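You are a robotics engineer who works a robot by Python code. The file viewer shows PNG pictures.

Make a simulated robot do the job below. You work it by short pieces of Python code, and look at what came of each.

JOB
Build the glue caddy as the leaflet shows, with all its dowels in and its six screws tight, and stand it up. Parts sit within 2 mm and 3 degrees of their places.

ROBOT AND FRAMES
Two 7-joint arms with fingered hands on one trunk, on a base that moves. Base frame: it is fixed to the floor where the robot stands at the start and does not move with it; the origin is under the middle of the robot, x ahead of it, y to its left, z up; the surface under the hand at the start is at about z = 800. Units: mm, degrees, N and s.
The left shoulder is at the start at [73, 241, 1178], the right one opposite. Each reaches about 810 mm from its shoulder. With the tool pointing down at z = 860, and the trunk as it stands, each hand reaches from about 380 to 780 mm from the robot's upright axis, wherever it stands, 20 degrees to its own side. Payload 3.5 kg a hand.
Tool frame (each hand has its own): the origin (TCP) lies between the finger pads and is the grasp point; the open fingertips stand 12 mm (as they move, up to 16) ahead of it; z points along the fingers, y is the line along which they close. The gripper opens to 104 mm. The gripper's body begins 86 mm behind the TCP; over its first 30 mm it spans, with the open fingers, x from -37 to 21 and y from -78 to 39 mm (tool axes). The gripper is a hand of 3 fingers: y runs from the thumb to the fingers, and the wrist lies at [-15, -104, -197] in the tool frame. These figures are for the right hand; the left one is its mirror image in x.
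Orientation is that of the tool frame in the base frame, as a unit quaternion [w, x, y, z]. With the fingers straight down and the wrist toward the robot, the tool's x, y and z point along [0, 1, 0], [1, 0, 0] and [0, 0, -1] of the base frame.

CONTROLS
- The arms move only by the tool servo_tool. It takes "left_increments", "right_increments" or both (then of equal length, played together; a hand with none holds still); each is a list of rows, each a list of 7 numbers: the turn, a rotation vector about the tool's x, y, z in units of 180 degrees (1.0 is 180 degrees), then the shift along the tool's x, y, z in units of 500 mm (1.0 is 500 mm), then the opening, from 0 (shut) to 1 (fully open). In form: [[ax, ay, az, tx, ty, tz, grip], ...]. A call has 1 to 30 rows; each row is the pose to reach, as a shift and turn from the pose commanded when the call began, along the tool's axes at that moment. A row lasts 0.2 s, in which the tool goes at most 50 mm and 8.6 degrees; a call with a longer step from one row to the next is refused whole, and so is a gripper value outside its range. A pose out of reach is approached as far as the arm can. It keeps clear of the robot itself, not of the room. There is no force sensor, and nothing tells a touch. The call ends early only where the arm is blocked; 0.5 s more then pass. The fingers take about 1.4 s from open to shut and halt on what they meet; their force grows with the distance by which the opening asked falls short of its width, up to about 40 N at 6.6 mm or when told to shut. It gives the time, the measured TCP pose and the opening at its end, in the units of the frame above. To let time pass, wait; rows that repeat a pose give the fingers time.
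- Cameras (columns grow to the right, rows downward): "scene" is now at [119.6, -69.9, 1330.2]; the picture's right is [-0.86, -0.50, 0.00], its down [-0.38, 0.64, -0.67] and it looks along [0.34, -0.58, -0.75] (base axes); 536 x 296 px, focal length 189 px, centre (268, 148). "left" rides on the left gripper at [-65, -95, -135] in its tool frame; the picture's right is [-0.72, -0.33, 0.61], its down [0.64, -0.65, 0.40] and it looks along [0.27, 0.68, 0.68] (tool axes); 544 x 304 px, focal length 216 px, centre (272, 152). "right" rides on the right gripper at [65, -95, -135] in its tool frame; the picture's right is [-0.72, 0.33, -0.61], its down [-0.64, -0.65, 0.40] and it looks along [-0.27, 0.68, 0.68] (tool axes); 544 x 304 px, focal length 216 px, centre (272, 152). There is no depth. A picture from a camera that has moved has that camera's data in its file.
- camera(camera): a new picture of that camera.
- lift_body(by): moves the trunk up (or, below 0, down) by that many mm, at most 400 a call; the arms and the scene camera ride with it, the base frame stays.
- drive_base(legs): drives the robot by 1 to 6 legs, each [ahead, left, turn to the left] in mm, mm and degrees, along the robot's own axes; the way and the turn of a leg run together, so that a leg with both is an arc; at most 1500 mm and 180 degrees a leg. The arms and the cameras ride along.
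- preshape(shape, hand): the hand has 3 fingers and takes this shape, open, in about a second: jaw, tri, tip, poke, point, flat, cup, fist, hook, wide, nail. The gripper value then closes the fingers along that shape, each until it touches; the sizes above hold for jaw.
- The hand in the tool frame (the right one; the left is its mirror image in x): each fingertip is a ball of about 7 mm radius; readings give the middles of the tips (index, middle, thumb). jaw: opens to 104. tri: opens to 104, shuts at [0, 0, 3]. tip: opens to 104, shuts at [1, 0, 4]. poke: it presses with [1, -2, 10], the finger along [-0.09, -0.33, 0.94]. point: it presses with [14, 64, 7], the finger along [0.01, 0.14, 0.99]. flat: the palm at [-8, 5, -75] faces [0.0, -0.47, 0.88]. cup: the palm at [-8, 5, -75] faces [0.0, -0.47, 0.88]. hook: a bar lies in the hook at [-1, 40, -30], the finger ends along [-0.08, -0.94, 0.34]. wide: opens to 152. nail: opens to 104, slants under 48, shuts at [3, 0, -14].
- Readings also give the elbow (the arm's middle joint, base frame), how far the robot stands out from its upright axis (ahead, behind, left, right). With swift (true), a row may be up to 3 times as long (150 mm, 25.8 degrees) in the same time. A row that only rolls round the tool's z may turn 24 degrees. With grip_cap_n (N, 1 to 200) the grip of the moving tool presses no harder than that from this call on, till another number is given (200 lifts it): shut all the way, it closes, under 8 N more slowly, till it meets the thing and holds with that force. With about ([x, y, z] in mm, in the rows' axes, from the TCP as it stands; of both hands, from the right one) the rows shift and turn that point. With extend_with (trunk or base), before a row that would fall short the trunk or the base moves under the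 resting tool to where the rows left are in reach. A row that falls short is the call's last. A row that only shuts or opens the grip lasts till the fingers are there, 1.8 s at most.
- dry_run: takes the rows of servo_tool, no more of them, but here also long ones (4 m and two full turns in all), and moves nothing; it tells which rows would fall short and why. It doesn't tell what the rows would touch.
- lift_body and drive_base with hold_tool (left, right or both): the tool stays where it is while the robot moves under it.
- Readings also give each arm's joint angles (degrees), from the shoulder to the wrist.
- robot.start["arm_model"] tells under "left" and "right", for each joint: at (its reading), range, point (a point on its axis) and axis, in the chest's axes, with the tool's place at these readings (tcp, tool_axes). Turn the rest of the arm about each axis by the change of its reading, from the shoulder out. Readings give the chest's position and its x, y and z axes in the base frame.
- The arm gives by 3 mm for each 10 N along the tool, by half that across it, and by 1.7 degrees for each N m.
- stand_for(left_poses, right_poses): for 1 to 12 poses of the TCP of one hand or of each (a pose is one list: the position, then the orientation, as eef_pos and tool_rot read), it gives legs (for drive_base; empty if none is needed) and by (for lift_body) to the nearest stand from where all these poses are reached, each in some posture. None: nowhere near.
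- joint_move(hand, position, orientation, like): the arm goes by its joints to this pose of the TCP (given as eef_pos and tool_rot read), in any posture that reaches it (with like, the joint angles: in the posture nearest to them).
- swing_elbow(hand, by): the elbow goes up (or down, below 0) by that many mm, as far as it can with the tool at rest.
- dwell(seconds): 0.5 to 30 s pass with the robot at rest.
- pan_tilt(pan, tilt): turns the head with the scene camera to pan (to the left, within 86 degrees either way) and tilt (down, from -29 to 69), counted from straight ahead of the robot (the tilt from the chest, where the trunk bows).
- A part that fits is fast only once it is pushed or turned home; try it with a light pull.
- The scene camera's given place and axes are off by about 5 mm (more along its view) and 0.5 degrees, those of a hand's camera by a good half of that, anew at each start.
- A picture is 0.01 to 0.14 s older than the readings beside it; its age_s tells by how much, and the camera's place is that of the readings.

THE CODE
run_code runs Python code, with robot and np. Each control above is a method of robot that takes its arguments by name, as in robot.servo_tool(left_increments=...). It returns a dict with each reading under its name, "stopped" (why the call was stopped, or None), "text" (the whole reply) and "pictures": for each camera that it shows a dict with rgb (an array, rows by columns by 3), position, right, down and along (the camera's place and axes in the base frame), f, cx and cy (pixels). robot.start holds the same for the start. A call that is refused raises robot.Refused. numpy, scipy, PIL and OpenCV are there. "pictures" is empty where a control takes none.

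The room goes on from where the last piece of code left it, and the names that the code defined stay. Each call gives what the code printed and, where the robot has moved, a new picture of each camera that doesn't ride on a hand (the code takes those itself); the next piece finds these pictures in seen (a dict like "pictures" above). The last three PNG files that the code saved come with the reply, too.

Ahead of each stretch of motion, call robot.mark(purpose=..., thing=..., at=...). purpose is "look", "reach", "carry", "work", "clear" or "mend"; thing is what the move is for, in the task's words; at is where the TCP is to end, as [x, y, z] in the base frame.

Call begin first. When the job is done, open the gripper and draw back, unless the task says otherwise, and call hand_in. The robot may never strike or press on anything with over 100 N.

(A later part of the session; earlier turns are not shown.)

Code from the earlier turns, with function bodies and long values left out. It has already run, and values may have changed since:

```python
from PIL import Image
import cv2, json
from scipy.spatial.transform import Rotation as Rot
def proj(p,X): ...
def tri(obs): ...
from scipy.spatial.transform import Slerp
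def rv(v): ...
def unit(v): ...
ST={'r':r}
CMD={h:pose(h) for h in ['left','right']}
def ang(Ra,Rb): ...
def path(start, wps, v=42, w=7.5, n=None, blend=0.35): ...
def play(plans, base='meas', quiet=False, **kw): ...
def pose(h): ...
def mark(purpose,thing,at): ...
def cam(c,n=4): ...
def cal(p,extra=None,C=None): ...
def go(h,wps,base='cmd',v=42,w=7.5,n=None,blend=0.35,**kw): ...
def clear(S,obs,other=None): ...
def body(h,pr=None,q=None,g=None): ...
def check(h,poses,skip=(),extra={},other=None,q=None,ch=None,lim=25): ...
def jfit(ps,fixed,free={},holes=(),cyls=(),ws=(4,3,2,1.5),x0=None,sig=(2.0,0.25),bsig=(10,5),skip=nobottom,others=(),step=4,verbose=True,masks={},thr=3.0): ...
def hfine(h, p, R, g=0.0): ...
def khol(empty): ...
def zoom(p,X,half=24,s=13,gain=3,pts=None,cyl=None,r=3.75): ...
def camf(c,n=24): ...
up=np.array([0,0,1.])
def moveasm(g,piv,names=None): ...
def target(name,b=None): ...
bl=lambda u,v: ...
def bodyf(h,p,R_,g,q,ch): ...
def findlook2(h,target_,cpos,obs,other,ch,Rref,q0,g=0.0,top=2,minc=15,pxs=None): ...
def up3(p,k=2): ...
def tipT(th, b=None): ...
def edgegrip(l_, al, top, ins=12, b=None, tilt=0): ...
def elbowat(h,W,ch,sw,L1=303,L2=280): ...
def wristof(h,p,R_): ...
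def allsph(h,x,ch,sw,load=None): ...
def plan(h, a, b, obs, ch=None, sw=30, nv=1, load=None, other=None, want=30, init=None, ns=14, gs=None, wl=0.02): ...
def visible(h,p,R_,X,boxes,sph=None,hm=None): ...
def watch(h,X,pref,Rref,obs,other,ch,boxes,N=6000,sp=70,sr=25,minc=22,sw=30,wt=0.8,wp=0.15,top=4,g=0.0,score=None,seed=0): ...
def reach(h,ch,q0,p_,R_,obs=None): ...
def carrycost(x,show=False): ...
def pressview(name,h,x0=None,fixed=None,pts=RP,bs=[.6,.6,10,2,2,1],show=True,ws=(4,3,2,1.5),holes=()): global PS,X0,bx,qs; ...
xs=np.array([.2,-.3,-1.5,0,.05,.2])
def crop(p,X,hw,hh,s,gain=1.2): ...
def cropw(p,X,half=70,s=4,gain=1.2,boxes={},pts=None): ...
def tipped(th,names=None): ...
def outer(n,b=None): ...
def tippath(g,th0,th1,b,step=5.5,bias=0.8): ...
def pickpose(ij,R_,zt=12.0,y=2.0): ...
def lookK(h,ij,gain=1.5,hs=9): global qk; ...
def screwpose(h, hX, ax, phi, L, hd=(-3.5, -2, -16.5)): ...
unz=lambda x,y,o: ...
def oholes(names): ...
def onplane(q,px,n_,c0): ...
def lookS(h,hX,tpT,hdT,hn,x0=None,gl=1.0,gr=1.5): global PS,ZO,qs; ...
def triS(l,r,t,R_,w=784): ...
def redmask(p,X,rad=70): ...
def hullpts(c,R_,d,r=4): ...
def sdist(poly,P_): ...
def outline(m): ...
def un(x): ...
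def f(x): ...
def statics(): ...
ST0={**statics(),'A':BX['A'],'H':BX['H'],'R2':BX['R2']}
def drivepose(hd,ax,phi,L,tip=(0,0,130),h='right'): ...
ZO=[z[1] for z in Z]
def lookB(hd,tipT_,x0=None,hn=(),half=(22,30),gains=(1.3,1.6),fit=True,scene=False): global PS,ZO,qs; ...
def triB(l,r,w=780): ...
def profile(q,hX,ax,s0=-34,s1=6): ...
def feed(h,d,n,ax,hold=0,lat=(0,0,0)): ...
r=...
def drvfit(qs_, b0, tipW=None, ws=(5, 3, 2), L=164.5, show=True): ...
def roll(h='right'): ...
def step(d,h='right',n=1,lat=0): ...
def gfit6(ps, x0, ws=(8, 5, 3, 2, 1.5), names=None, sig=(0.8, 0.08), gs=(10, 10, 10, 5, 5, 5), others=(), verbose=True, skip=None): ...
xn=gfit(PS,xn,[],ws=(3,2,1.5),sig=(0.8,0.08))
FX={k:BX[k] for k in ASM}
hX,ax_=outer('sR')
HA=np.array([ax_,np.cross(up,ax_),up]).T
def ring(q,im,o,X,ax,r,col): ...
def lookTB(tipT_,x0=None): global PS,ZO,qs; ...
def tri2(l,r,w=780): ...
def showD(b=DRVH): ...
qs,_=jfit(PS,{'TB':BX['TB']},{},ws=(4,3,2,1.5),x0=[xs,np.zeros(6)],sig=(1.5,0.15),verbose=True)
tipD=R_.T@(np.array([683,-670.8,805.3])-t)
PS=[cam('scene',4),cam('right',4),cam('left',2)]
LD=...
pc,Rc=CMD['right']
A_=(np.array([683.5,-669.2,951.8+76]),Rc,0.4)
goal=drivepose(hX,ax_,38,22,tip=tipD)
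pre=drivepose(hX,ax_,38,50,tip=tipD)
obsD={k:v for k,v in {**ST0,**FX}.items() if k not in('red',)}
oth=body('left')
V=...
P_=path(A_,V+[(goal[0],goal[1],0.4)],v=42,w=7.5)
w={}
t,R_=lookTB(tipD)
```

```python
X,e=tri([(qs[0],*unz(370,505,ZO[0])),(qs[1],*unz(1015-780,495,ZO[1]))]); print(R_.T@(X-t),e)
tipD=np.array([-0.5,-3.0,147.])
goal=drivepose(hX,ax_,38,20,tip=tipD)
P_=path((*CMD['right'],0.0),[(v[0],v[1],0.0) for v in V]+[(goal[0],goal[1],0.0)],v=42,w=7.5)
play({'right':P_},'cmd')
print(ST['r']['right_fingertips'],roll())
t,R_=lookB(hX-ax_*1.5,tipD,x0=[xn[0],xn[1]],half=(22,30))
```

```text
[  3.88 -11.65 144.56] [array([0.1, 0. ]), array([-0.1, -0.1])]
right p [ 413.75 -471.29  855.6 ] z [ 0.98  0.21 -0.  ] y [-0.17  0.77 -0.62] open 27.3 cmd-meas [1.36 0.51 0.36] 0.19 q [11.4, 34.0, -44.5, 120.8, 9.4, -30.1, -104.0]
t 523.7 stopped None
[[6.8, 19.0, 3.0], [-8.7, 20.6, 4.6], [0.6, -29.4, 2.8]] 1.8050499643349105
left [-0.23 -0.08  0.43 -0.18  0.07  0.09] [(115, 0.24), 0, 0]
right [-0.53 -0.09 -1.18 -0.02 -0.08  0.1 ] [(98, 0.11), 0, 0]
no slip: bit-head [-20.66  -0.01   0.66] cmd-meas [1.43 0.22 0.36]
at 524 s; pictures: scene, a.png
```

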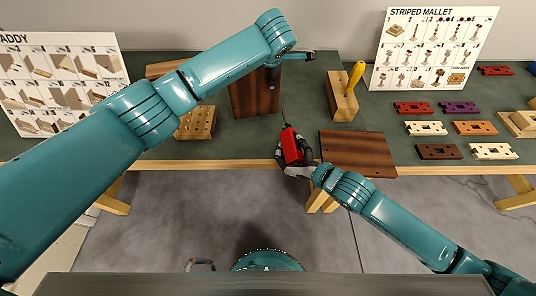

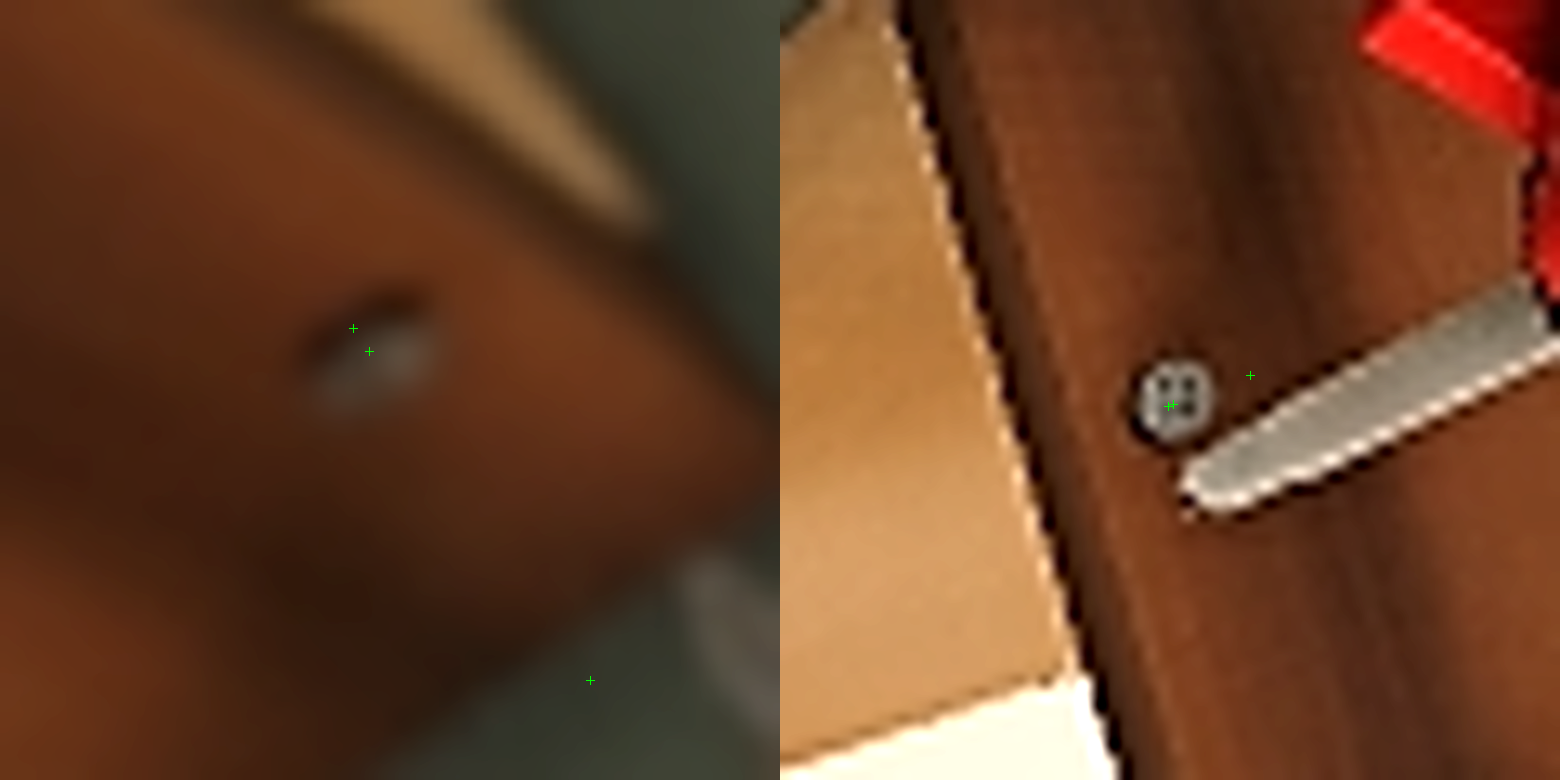

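```python
X=triB((693,552),(1185,492)); tipW=X
Hd=triB((372,362),(1176,400))
PS3=cam('scene',8); q3,_=jfit([PS3],FX,{},ws=(4,3,2,1.5),x0=[xs],sig=(1.5,0.15),verbose=True)
Z=[zoom(q,tipW-ax_*45,half=hf,s=520/2/hf,gain=1.4,pts=[tipW,tipW-ax_*80]) for q,hf in zip(list(qs)+list(q3),(65,52,26))]; ZO3=[z[1] for z in Z]
Image.fromarray(np.hstack([z[0][:520,:520] for z in Z])).save('a.png')
```

```text
rel hole [-22.69  -9.23   8.47] tool [ -1.  -15.1 146.4] [array([-0. ,  0.1]), array([-0.1,  0. ])]
rel hole [-1.99  0.22 -0.26] tool [  0.1  -2.3 167.2] [array([ 0., -0.]), array([ 0., -0.])]
scene [ 0.72 -1.52 -3.49  0.3   0.01  0.04] [(52, 0.25), 0, 0]
at 524 s; pictures: a.png
```

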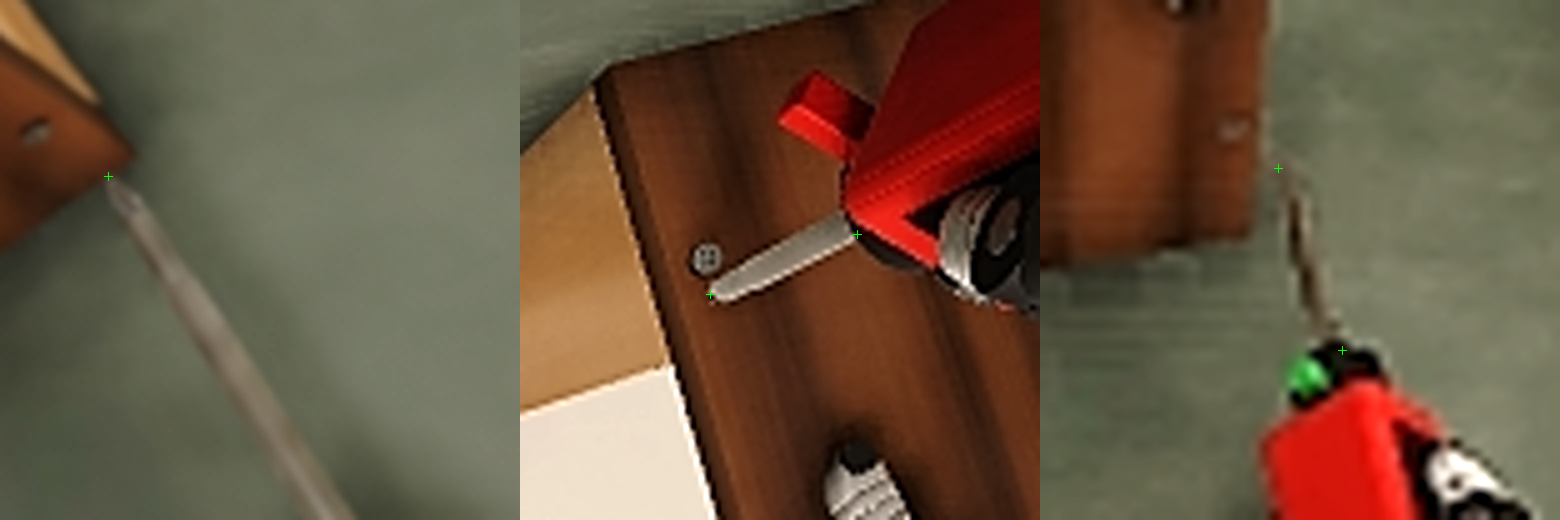

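```python
def rayof(q,uv): return unit(q['along']+q['right']*(uv[0]-q['cx'])/q['f']+q['down']*(uv[1]-q['cy'])/q['f'])
n1=np.cross(rayof(qs[0],unz(108,177,ZO3[0])),rayof(qs[0],unz(325,505,ZO3[0])))
n2=np.cross(rayof(qs[1],unz(712-520,294,ZO3[1])),rayof(qs[1],unz(845-520,224,ZO3[1])))
d=unit(np.cross(n1,n2)); d*=np.sign(d@ax_); print(R_.T@d,HA.T@d)
tipD=R_.T@(tipW-t); axD=unit(np.array([-0.005,-0.07,1]))
def align(R,aT,aW):
    a=R@aT; c=np.cross(a,aW); return rv(np.degrees(unit(c)*np.arcsin(np.linalg.norm(c))))@R
for phi in (38,34,30):
  R1=align(drivepose(hX,ax_,phi,0,tip=tipD)[1],axD,ax_)
  for L in (6,-3):
    p1=Hd-ax_*L-R1@tipD
    print(phi,L,p1.round(1),{k:round(v,1) for k,v in clear(hfine('right',p1,R1,0.35),obsD,body('left')).items() if v<40}); check('right',[(p1,R1,0.35)],skip=('red',),lim=40)
```

```text
[-0.   -0.07  1.  ] [ 1.   -0.05  0.04]
38 6 [ 426.3 -466.5  854.8] {'table': np.float64(13.0), 'A': np.float64(26.8)}
right rows 1 ikerr 0.0 jmargin 25 q [  19.   36.  -48.  119.   18.  -31. -105.] elbow [  83. -806.  934.] {'table': (16, 0), 'A': (27, 0)}
38 -3 [ 435.1 -464.6  854.8] {'table': np.float64(13.0), 'A': np.float64(26.4)}
right rows 1 ikerr 0.0 jmargin 27 q [  20.   35.  -49.  117.   19.  -31. -106.] elbow [  91. -803.  934.] {'table': (16, 0), 'A': (26, 0)}
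34 6 [ 426.3 -466.3  855. ] {'table': np.float64(15.1), 'A': np.float64(18.5)}
right rows 1 ikerr 0.0 jmargin 26 q [  18.   37.  -48.  118.   20.  -27. -104.] elbow [  82. -810.  936.] {'table': (18, 0), 'A': (19, 0)}
34 -3 [ 435.1 -464.4  855. ] {'table': np.float64(15.1), 'A': np.float64(18.0)}
right rows 1 ikerr 0.0 jmargin 28 q [  20.   36.  -49.  116.   21.  -27. -104.] elbow [  90. -807.  936.] {'table': (18, 0), 'A': (18, 0)}
30 6 [ 426.2 -466.1  855.3] {'table': np.float64(17.3), 'A': np.float64(10.2)}
right rows 1 ikerr 0.0 jmargin 27 q [  18.   38.  -49.  117.   22.  -23. -102.] elbow [  82. -813.  938.] {'table': (21, 0), 'A': (10, 0)}
30 -3 [ 435.  -464.2  855.3] {'table': np.float64(17.3), 'A': np.float64(9.6)}
right rows 1 ikerr 0.0 jmargin 29 q [  20.   37.  -49.  115.   23.  -23. -103.] elbow [  90. -811.  939.] {'table': (21, 0), 'A': (10, 0)}
at 524 s; pictures: none, as the robot has not moved
```

```python
def corrected(h,p1,R1,t,R_):
    # command that puts the true TCP (t,R_ as seen now) at p1,R1
    pm,Rm=pose(h); return p1+(pm-t), (Rm@R_.T)@R1
R1=align(drivepose(hX,ax_,37,0,tip=tipD)[1],axD,ax_); p1=Hd-ax_*4-R1@tipD
pc,Rc=corrected('right',p1,R1,t,R_)
mark('work','screw',pc+ax_*6)
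go('right',[(pc,Rc,0.0)],n=3)
t,R_=lookB(Hd,tipD,half=(18,22))
```

```text
right p [ 427.71 -465.54  853.8 ] z [ 0.96  0.26 -0.04] y [-0.24  0.76 -0.6 ] open 27.3 cmd-meas [ 1.26 -0.26 -0.21] 0.18 q [19.0, 36.5, -48.7, 117.9, 18.2, -29.7, -104.8]
t 524.8 stopped None
left [-0.3  -0.75  0.76 -0.32  0.01 -0.01] [(111, 0.24), 0, 0]
right [ 0.83  0.69 -1.94 -0.1  -0.11  0.04] [(99, 0.12), 0, 0]
no slip: bit-head [-4.78 -0.44  1.43] cmd-meas [ 1.17 -0.52 -0.21]
at 525 s; pictures: scene, a.png
```

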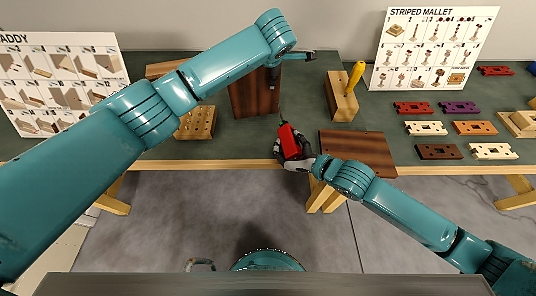

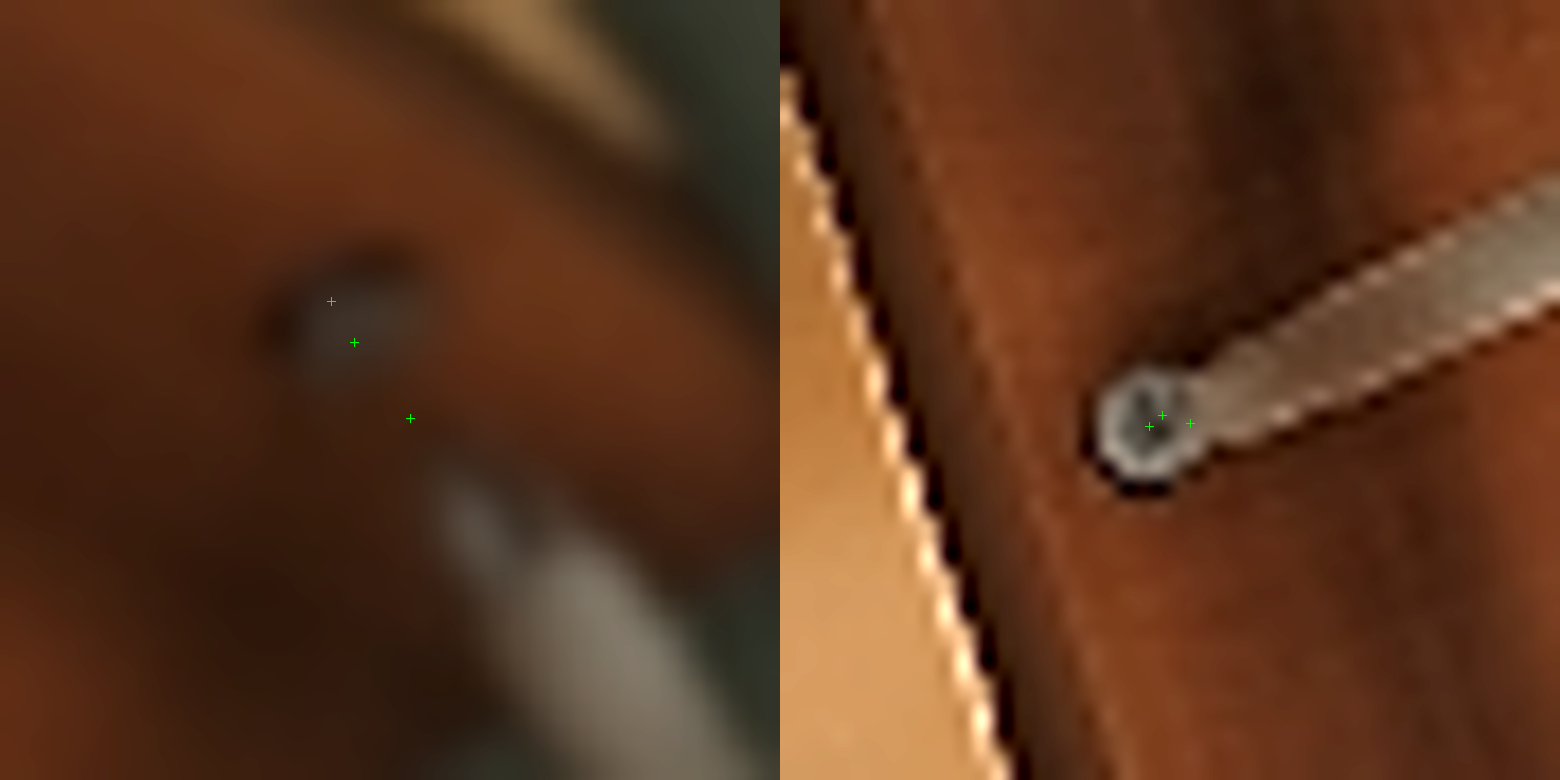

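```python
X=triB((438,462),(1183,429)); Hd=triB((355,322),(1151,421)); print((HA.T@(X-Hd)).round(2))
```

```text
rel hole [-8.85 -0.87  1.43] tool [ -0.8 -15.6 144.3] [array([ 0.4, -0.6]), array([ 0.6, -0.3])]
rel hole [-1.32 -0.32 -0.22] tool [  0.2 -14.7 151.9] [array([ 0., -0.]), array([ 0., -0.])]
[-7.53 -0.55  1.65]
at 525 s; pictures: none, as the robot has not moved
```

```python
m0=pose('right')[0].copy()
step(2.5,lat=HA@np.array([0,0.7,-1.4]))
step(5.5,n=2)
t,R_=lookB(Hd,tipD,half=(18,22))
```

```text
t 525.5 adv [ 3.8 -0.3 -1.3] defl [-0.1  0.5 -0.3] twist [-0.09 -0.08 -0.14] roll 4 [[6.8, 19.0, 3.0], [-12.3, 20.2, 4.6], [0.6, -29.8, 3.6]]
t 526.4 adv [ 7.3 -1.2 -0.2] defl [ 1.9  1.4 -1.4] twist [ 0.12  0.08 -0.08] roll 4 [[6.8, 19.0, 3.0], [-12.3, 20.2, 4.6], [0.6, -29.8, 3.6]]
left [-0.56 -0.67  0.53 -0.27  0.02 -0.04] [(112, 0.29), 0, 0]
right [-0.13 -2.01 -1.16  0.12  0.03  0.12] [(101, 0.12), 0, 0]
no slip: bit-head [ 2.73  1.19 -0.02] cmd-meas [ 1.88  1.4  -1.41]
at 526 s; pictures: scene, a.png
```

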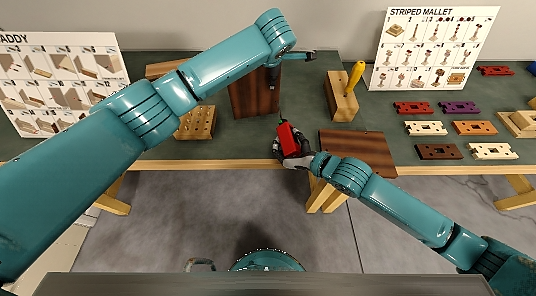

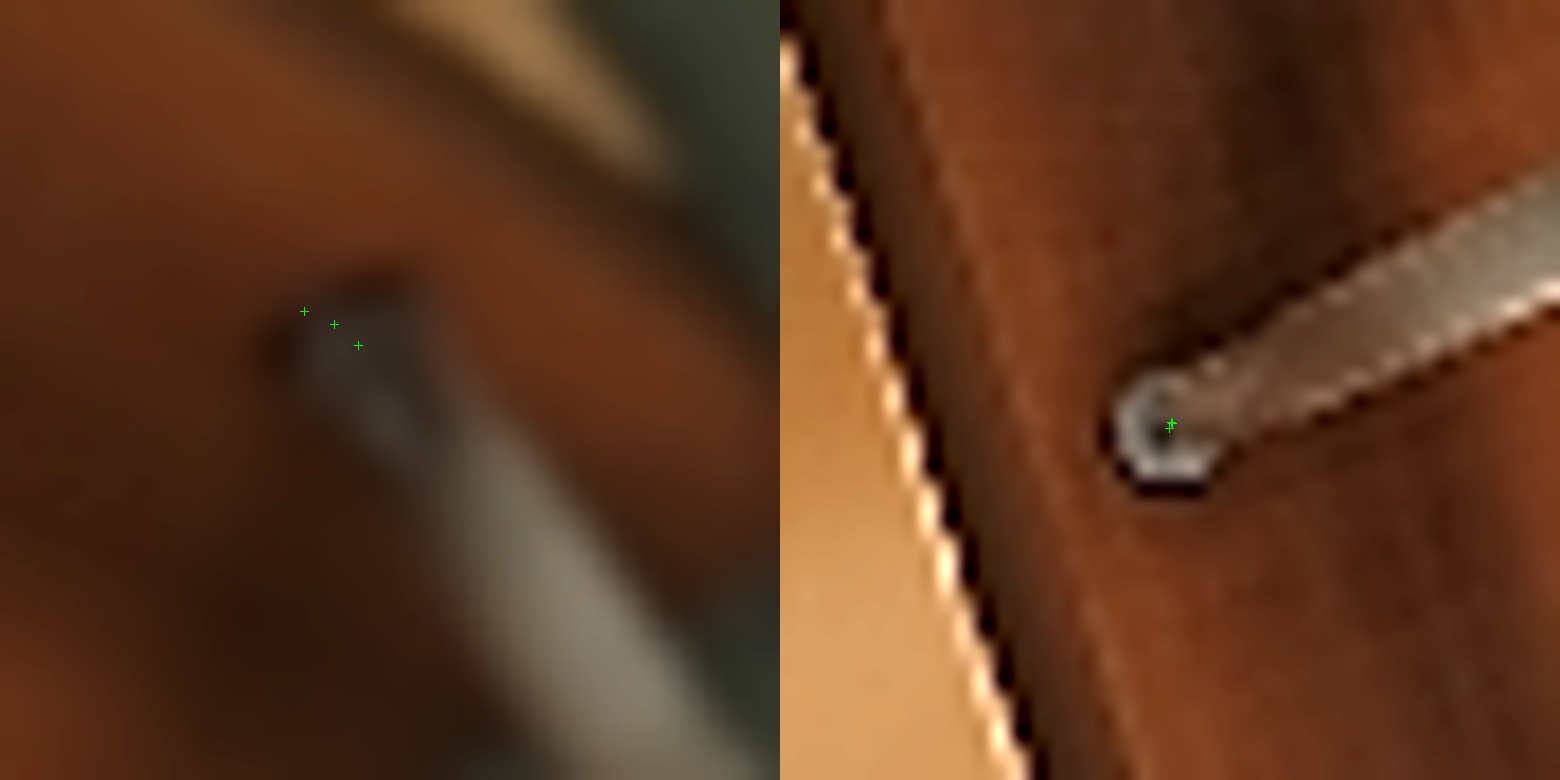

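```python
m0=pose('right')[0].copy(); l0=pose('left')[0].copy()
step(11,n=2)
for k in range(3):
    a,dfl=adv_=step(max(0.0,12.0-(ax_@(CMD['right'][0]-pose('right')[0]))),n=3)
    print('  left moved',(HA.T@(pose('left')[0]-l0)).round(1))
    if abs(roll())>22: break
step(-(ax_@(CMD['right'][0]-pose('right')[0]))+1.0,n=1)
t,R_=lookB(Hd,tipD,half=(18,22))
```

```text
t 527.2 adv [ 0.9 -0.4 -5.4] defl [12.   1.8  4. ] twist [-0.11  0.83 -0.63] roll 0 [[7.1, 18.6, 3.9], [-11.6, 20.6, 4.8], [-2.3, -30.5, 2.4]]
t 527.9 adv [ 2.4  0.4 -5.1] defl [10.5  1.   3.7] twist [ 0.15  0.83 -0.72] roll 1 [[4.8, 17.4, 3.6], [-11.6, 20.6, 4.8], [-2.3, -30.5, 2.4]]
  left moved [0.7 0.2 0. ]
t 529.0 adv [ 3.8  0.9 -4.7] defl [10.6  0.5  3.3] twist [ 0.12  0.9  -0.7 ] roll -1 [[4.8, 17.4, 3.6], [-11.6, 20.6, 4.8], [-4.0, -29.9, 2.1]]
  left moved [ 0.5 -0.   1.3]
t 529.8 adv [ 4.5  0.5 -6.2] defl [11.3  0.9  4.8] twist [ 0.05  0.88 -0.78] roll -1 [[4.8, 17.4, 3.6], [-11.6, 20.6, 4.8], [-4.0, -29.9, 2.1]]
  left moved [ 0.6 -0.   1.4]
t 530.5 adv [ 2.8  2.6 -3. ] defl [ 2.7 -1.2  1.6] twist [ 0.    0.2  -0.32] roll 2 [[5.3, 19.0, 4.5], [-12.5, 20.9, 4.9], [-2.1, -29.8, 1.9]]
left [-0.51 -0.46  0.   -0.01  0.17  0.2 ] [(108, 0.2), 0, 0]
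right [ 1.45  0.07 -1.04 -0.1  -0.17  0.12] [(99, 0.19), 0, 0]
no slip: bit-head [ 5.69  1.57 -2.69] cmd-meas [ 2.66 -1.2   1.59]
at 531 s; pictures: scene, a.png
```

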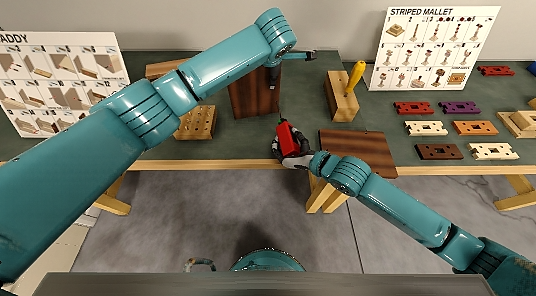

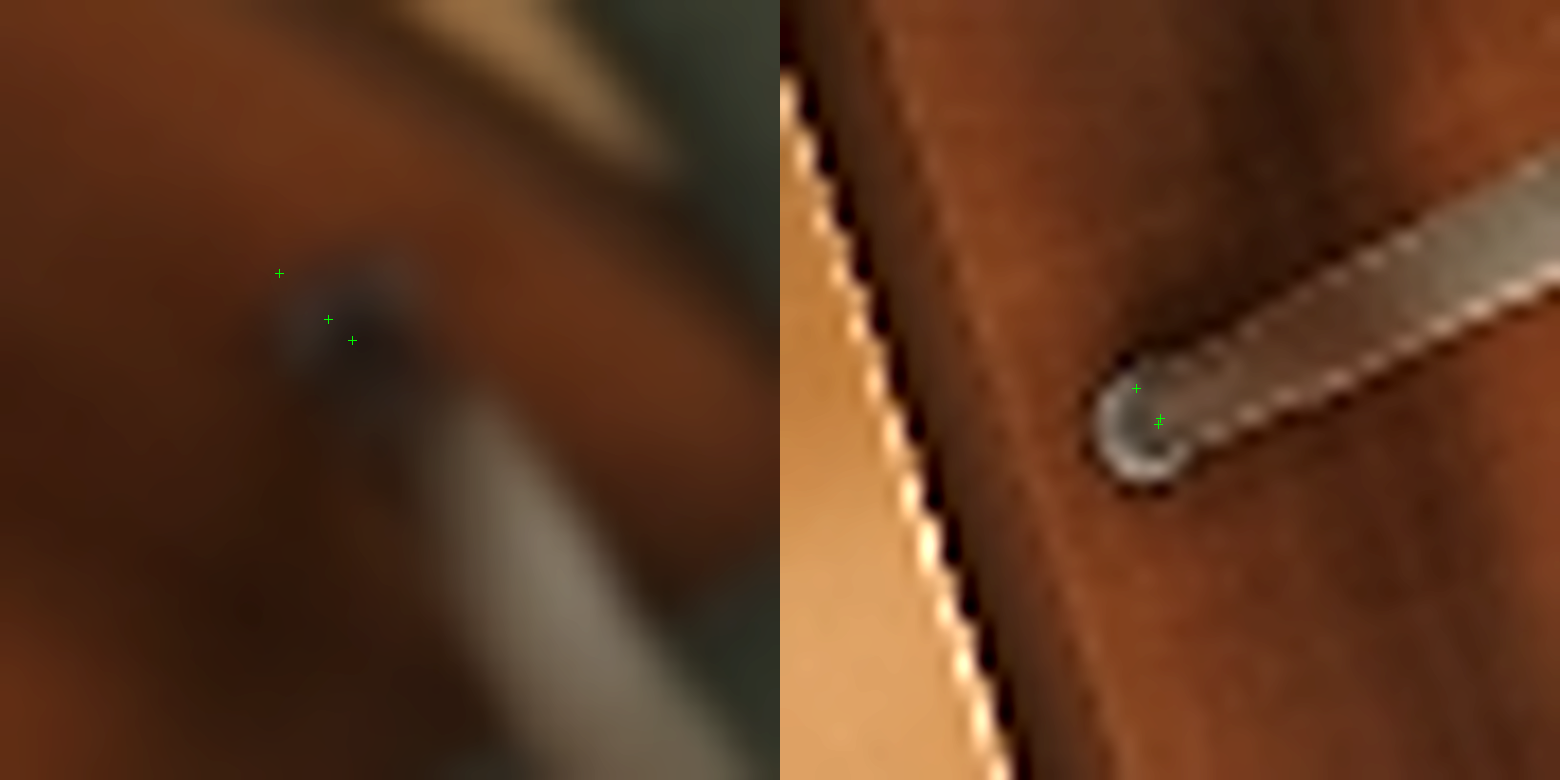

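```python
pl,Rl=CMD['left']; p0,R0=CMD['right']
play({'left':[(pl-up*1.5,Rl,0.0),(pl-up*3,Rl,0.0)],'right':[(p0+ax_*6,R0,0.0),(p0+ax_*12.5,R0,0.0)]},'cmd',quiet=True)
PP=[]
for k in range(3):
    print(HA.T@(pose('right')[0]-m0),HA.T@(CMD['right'][0]-pose('right')[0]),np.degrees(Rot.from_matrix(CMD['right'][1].T@pose('right')[1]).as_rotvec()).round(2),roll(),(HA.T@(pose('left')[0]-l0)).round(1))
    if k==2 or abs(roll())>20: break
    step(0.4,n=2); PP.append(cam('right',1))
step(-(ax_@(CMD['right'][0]-pose('right')[0]))-12.0,n=2)
t,R_=lookB(hX,tipD,half=(14,14))
Image.fromarray(np.hstack([zoom(cal(q,qs[1]['x']),hX,half=20,s=15,gain=1.6)[0] for q in PP])).save('b.png')
```

```text
[ 6.13  2.74 -5.  ] [11.84 -1.34  3.59] [-0.1   0.58 -0.73] -14.469809897397573 [ 0.  -0.1  1.3]
t 532.0 adv [ 6.5  2.5 -5.5] defl [11.9 -1.1  4.1] twist [-0.43  0.54 -0.87] roll -18 [[6.5, 14.9, 2.8], [-9.9, 22.6, 4.8], [-16.7, -30.0, -0.3]]
[ 6.48  2.5  -5.5 ] [11.89 -1.1   4.09] [-0.43  0.54 -0.87] -17.629470619409947 [ 0.1 -0.1  1.3]
t 532.6 adv [ 6.3  3.2 -5.3] defl [12.5 -1.8  3.9] twist [-0.45  0.62 -0.9 ] roll -18 [[6.5, 14.9, 2.8], [-9.9, 22.6, 4.8], [-17.2, -29.5, 0.0]]
[ 6.27  3.17 -5.3 ] [12.51 -1.77  3.89] [-0.45  0.62 -0.9 ] -18.405898081922818 [ 0.1 -0.1  1.3]
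t 533.6 adv [-5.2  2.7 -1.4] defl [-0.5 -1.3 -0. ] twist [ 0.07 -0.03 -0.13] roll -9 [[6.5, 14.9, 2.8], [-10.4, 20.8, 4.6], [-10.1, -31.6, 0.5]]
left [ 0.53  0.39  1.44 -0.12  0.24  0.27] [(105, 0.26), 0, 0]
right [ 1.21 -0.22 -0.2  -0.12 -0.18  0.22] [(99, 0.21), 0, 0]
no slip: bit-head [-4.72  1.92 -1.45] cmd-meas [-0.52 -1.28 -0.01]
at 534 s; pictures: scene, a.png, b.png
```

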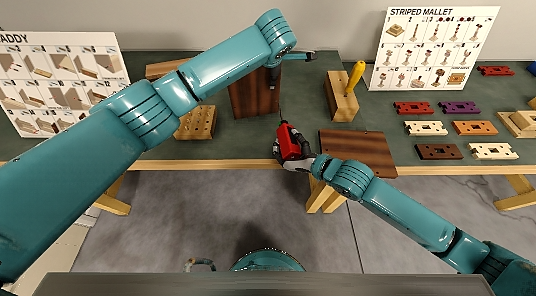

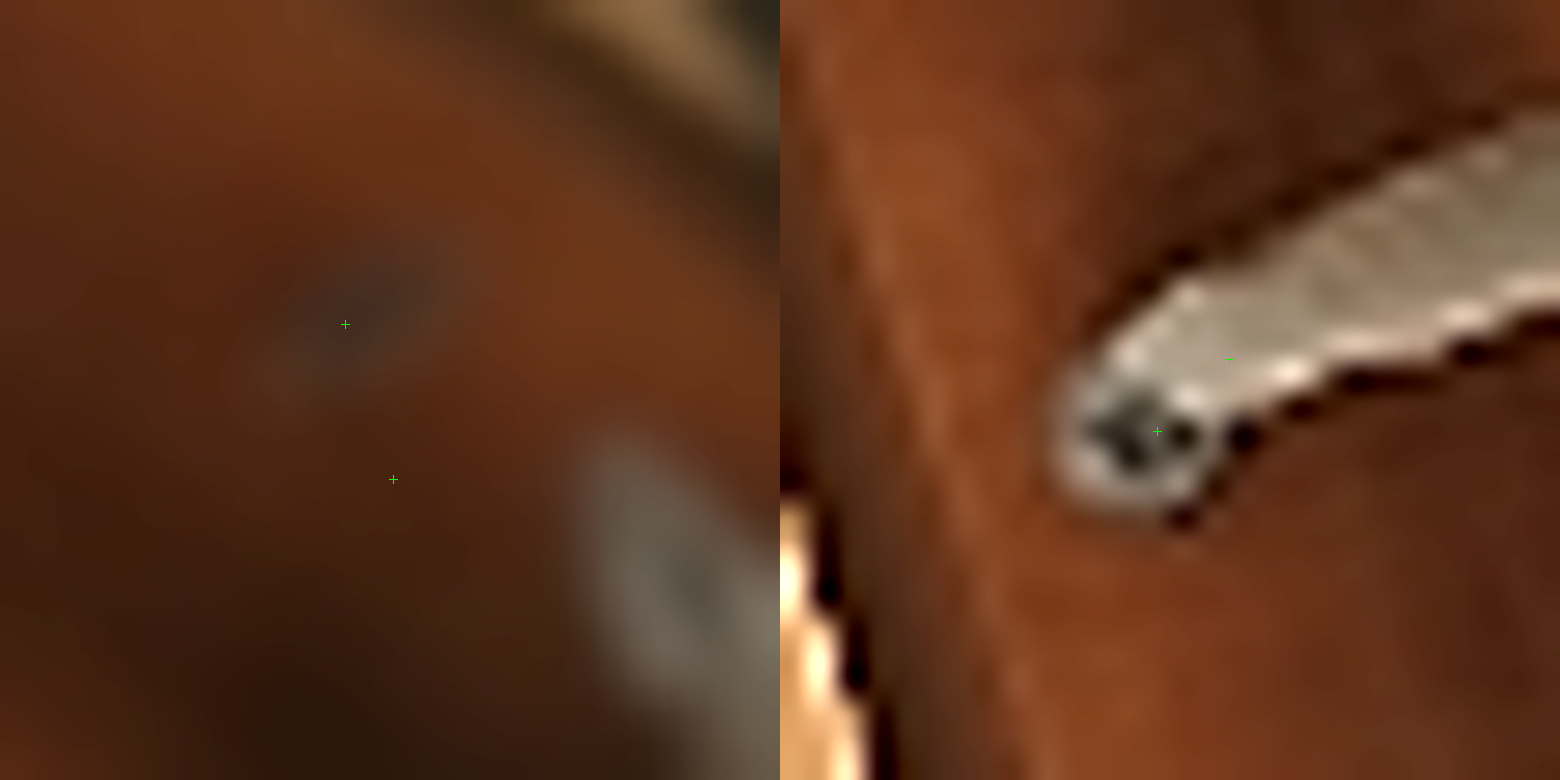

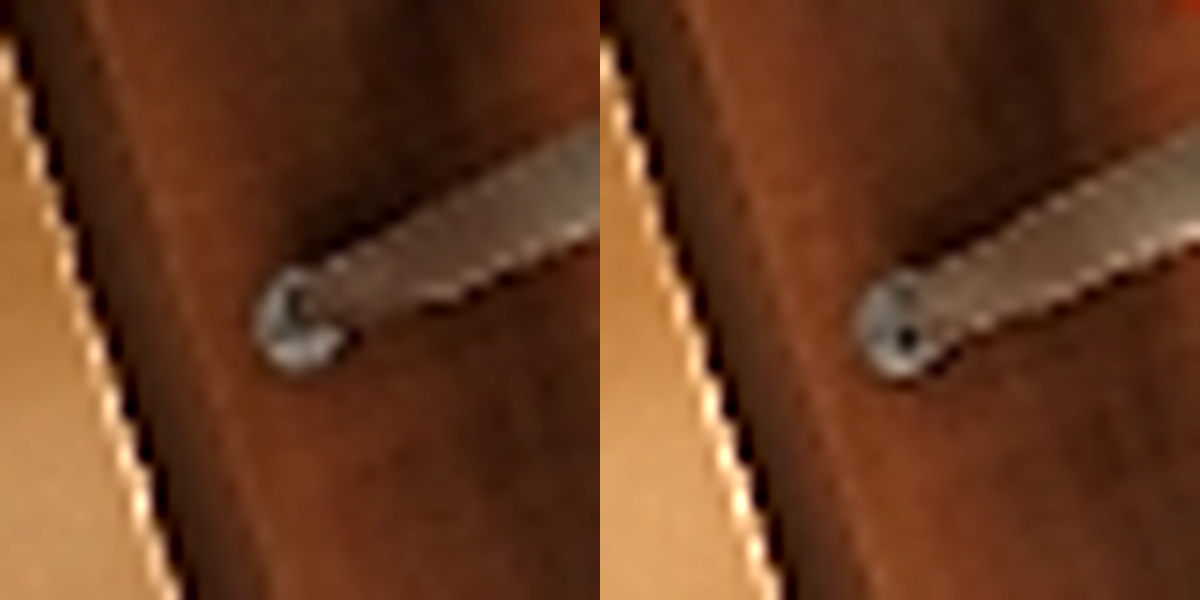

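```python
X=triB((605,432),(1112,352)); Hd=triB((355,320),(1141,438)); print((HA.T@(X-Hd)).round(2))
Z=[zoom(q,X-ax_*45,half=hf,s=700/2/hf,gain=1.4,pts=[X,X-ax_*80]) for q,hf in zip(list(qs),(65,52))]; ZO3=[z[1] for z in Z]
Image.fromarray(np.hstack([z[0][:700,:700] for z in Z])).save('a.png')
Image.fromarray(cv2.resize(PS[1]['rgb'],None,fx=2.8,fy=2.8,interpolation=cv2.INTER_CUBIC)).save('b.png')
PS3=cam('scene',8); Image.fromarray(zoom(cal(PS3,xs),X-ax_*100,half=45,s=9,gain=1.2)[0]).save('c.png')
```

```text
rel hole [-6.98 -4.12 -3.59] tool [  4.4 -18.5 144. ] [array([-0.3,  0.5]), array([-0.4,  0.2])]
rel hole [-0.03 -0.54 -0.01] tool [ -0.7 -18.2 150.9] [array([ 0.1, -0.2]), array([ 0.2, -0.1])]
[-6.96 -3.59 -3.59]
at 534 s; pictures: a.png, b.png, c.png
```

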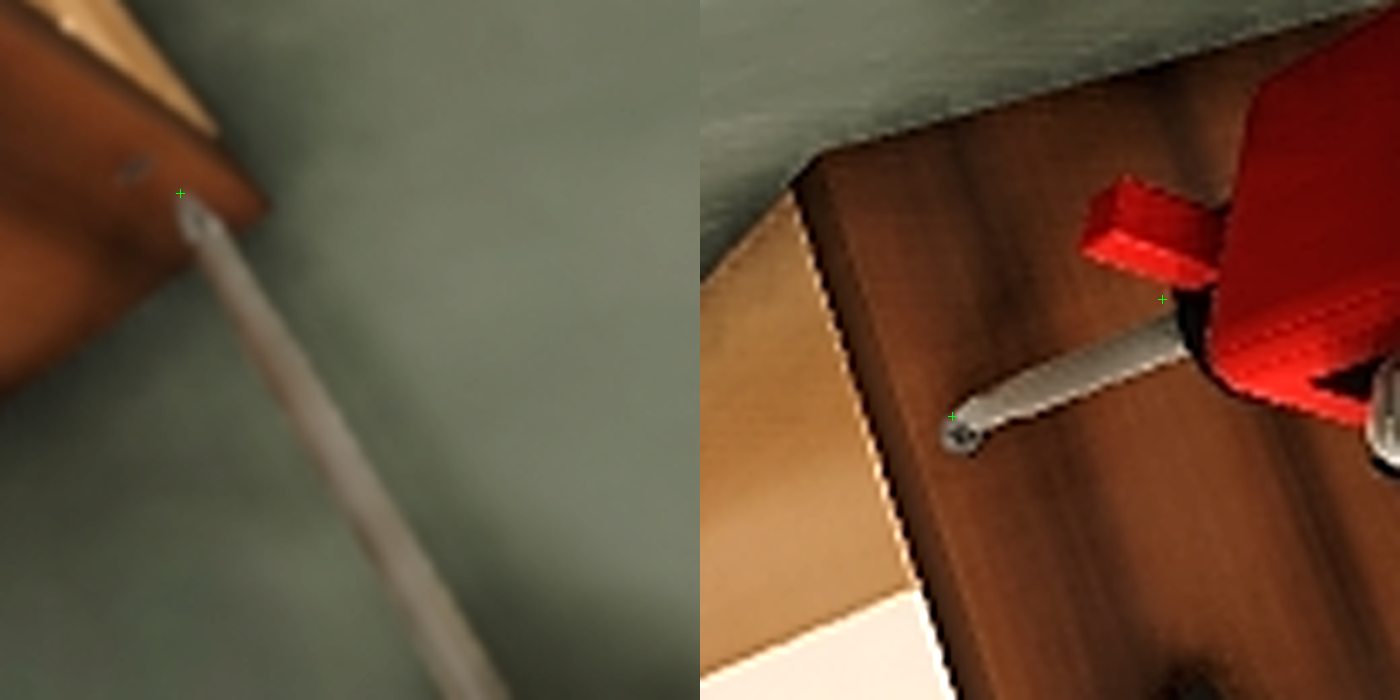

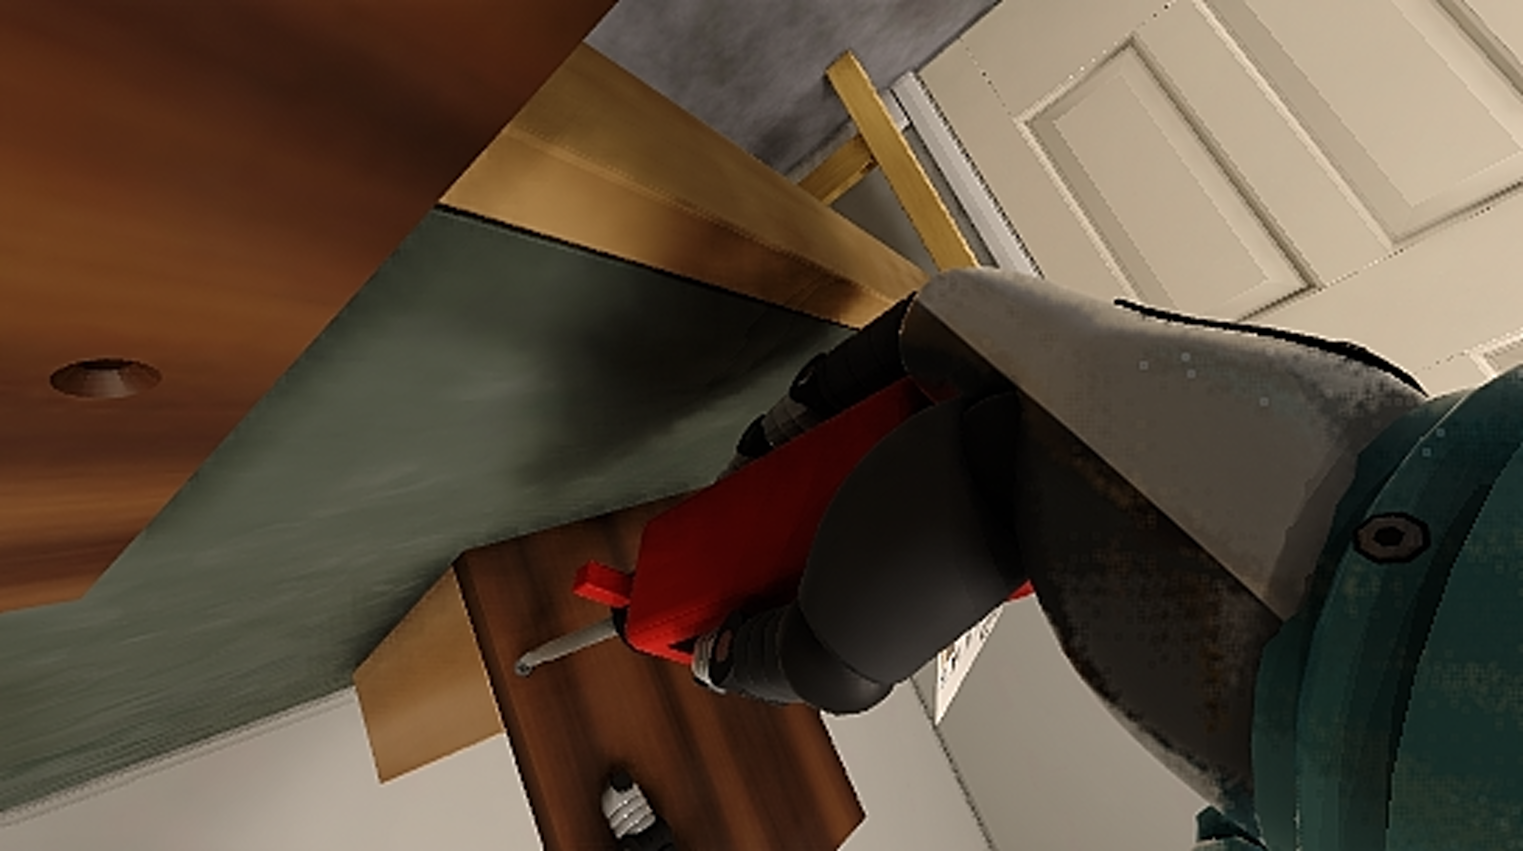

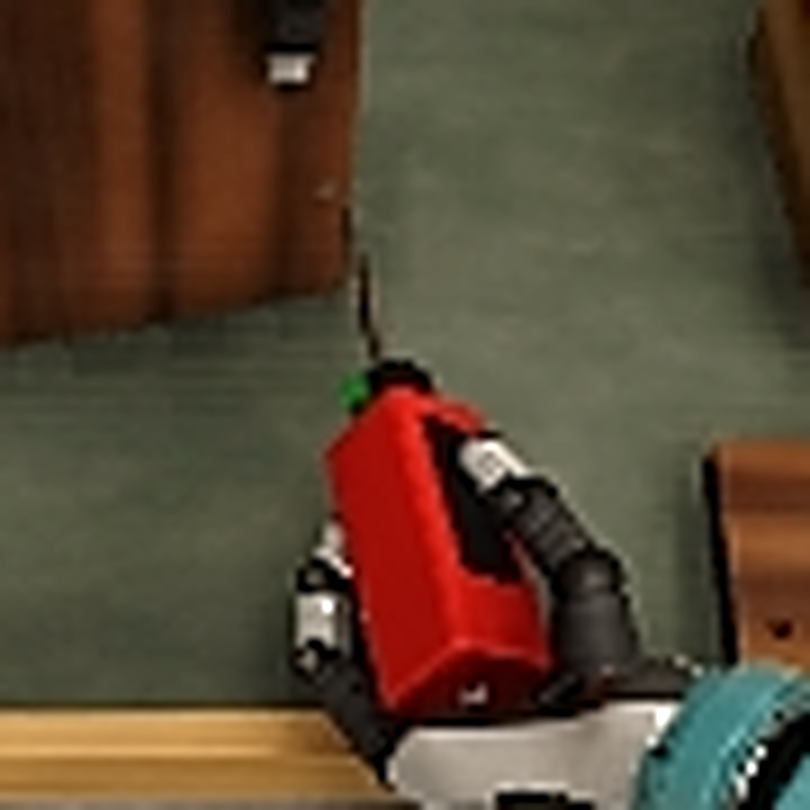

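```python
def bitaxis(l0,l1,r0,r1,w=700):
    n1=np.cross(rayof(qs[0],unz(*l0,ZO3[0])),rayof(qs[0],unz(*l1,ZO3[0])))
    n2=np.cross(rayof(qs[1],unz(r0[0]-w,r0[1],ZO3[1])),rayof(qs[1],unz(r1[0]-w,r1[1],ZO3[1])))
    d=unit(np.cross(n1,n2)); d*=np.sign(d@ax_); print('tool',(R_.T@d).round(3),'hole',(HA.T@d).round(3)); return R_.T@d
axD=bitaxis((182,198),(465,690),(954,420),(1178,335))
tipD=R_.T@(X-t); print('top',tipD-axD*217,'at fingers',tipD-axD*141)
o=[]
for q in PP+[PS[1]]:
    q=cal(q,qs[1]['x']); uv=proj(q,hX).astype(int); c=q['rgb'][uv[1]-8:uv[1]+8,uv[0]-8:uv[0]+12]
    o.append(cv2.resize(np.clip(c*1.6,0,255).astype(np.uint8),None,fx=26,fy=26,interpolation=cv2.INTER_NEAREST))
Image.fromarray(np.hstack(o)).save('a.png')
```

```text
tool [ 0.09 -0.09  0.99] hole [ 0.99 -0.08 -0.06]
top [-15.18   1.88 -71.19] at fingers [-8.33 -5.25  4.16]
at 534 s; pictures: a.png
```

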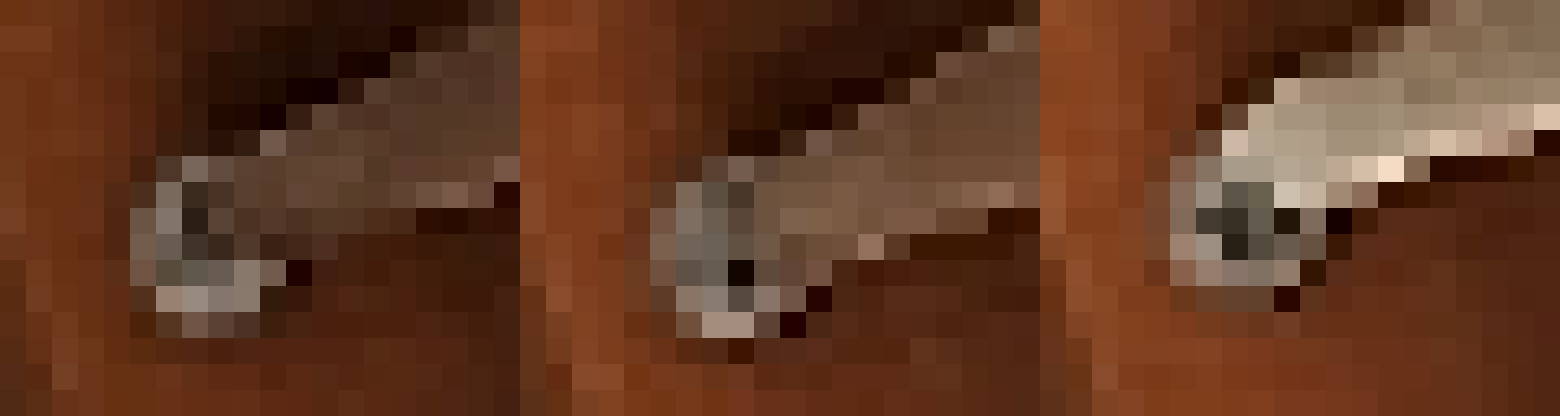

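```python
aW=unit(ax_-up*0.015)
for phi in (37,34,32):
    R1=align(drivepose(hX,ax_,phi,0,tip=tipD)[1],axD,aW)
    p1=Hd-ax_*3-R1@tipD
    print(phi,p1.round(1),ang(R1,R_),{k:round(v,1) for k,v in clear(hfine('right',p1,R1,0.35),obsD,body('left')).items() if v<40})
R1=align(drivepose(hX,ax_,34,0,tip=tipD)[1],axD,aW); p1=Hd-ax_*3-R1@tipD
pc,Rc=corrected('right',p1,R1,t,R_)
mark('work','screw',pc+ax_*6)
go('right',[(pc,Rc,0.0)],n=3)
t,R_=lookB(Hd,tipD,half=(16,18))
```

```text
37 [ 434.5 -470.6  850.5] 5.265742662747726 {'table': np.float64(7.4), 'A': np.float64(13.4)}
34 [ 434.4 -470.1  850.4] 6.176440856549834 {'table': np.float64(8.6), 'A': np.float64(6.4)}
32 [ 434.3 -469.8  850.4] 7.421897900621825 {'table': np.float64(9.4), 'A': np.float64(1.7)}
right p [ 434.12 -469.78  850.3 ] z [0.94 0.33 0.01] y [-0.27  0.78 -0.56] open 25.2 cmd-meas [ 0.6  -0.27 -1.28] 0.41 q [23.2, 41.0, -53.3, 113.1, 26.7, -17.0, -109.0]
t 534.6 stopped None
left [ 0.52  0.44  1.49 -0.11  0.25  0.27] [(107, 0.27), 0, 0]
right [ 1.08 -1.22  0.11 -0.05 -0.19  0.24] [(103, 0.23), 0, 0]
no slip: bit-head [-3.41  0.32  1.33] cmd-meas [ 0.53 -0.39 -1.28]
at 535 s; pictures: scene, a.png
```

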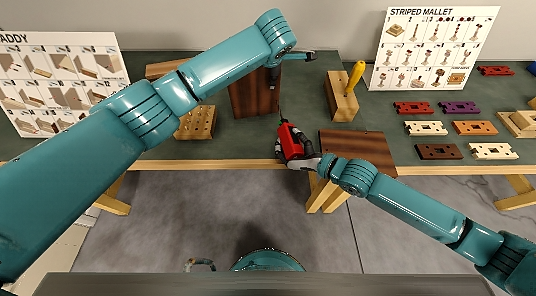

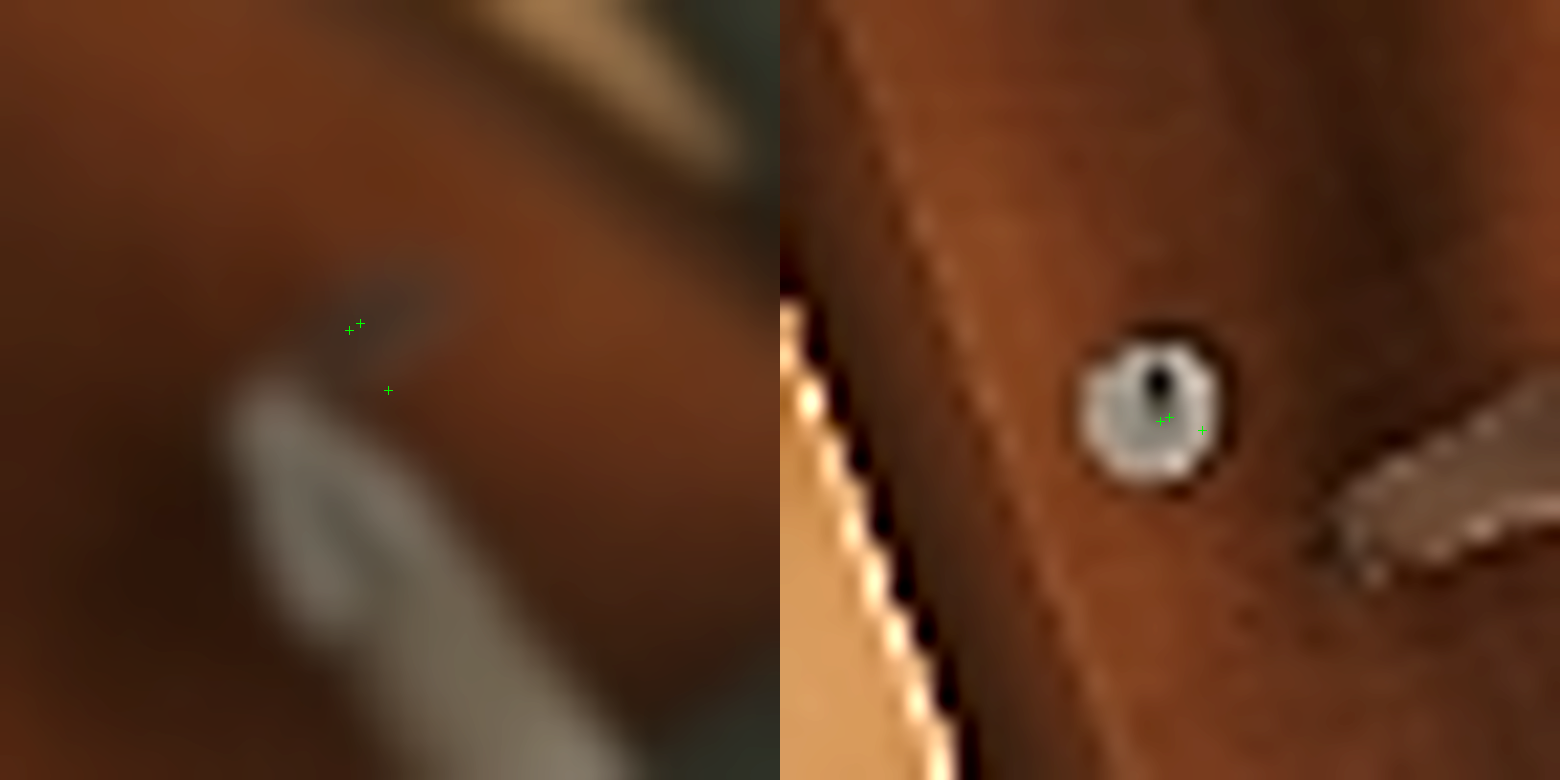

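```python
X=triB((258,378),(1340,552)); Hd=triB((355,327),(1152,410)); print((HA.T@(X-Hd)).round(2)); print(ST['r']['right_fingertips'],roll())
Z=[zoom(q,X-ax_*45,half=hf,s=700/2/hf,gain=1.4,pts=[X,X-ax_*80]) for q,hf in zip(list(qs),(65,52))]; ZO3=[z[1] for z in Z]
Image.fromarray(np.hstack([z[0][:700,:700] for z in Z])).save('a.png')
PS3=cam('scene',8); Image.fromarray(zoom(cal(PS3,xs),X-ax_*100,half=45,s=9,gain=1.2)[0]).save('c.png')
```

```text
rel hole [-4.63  2.74 10.6 ] tool [ -5.  -21.1 143.2] [array([-0.5,  1.1]), array([-0.9,  0.5])]
rel hole [ 0.37 -0.32 -0.73] tool [  6.4 -17.8 147.7] [array([ 0.1, -0.2]), array([ 0.2, -0.1])]
[-4.99  3.06 11.33]
[[6.2, 13.4, 3.1], [-9.9, 22.3, 4.7], [-17.8, -30.0, -0.2]] -19.098593171027442
at 535 s; pictures: a.png, c.png
```

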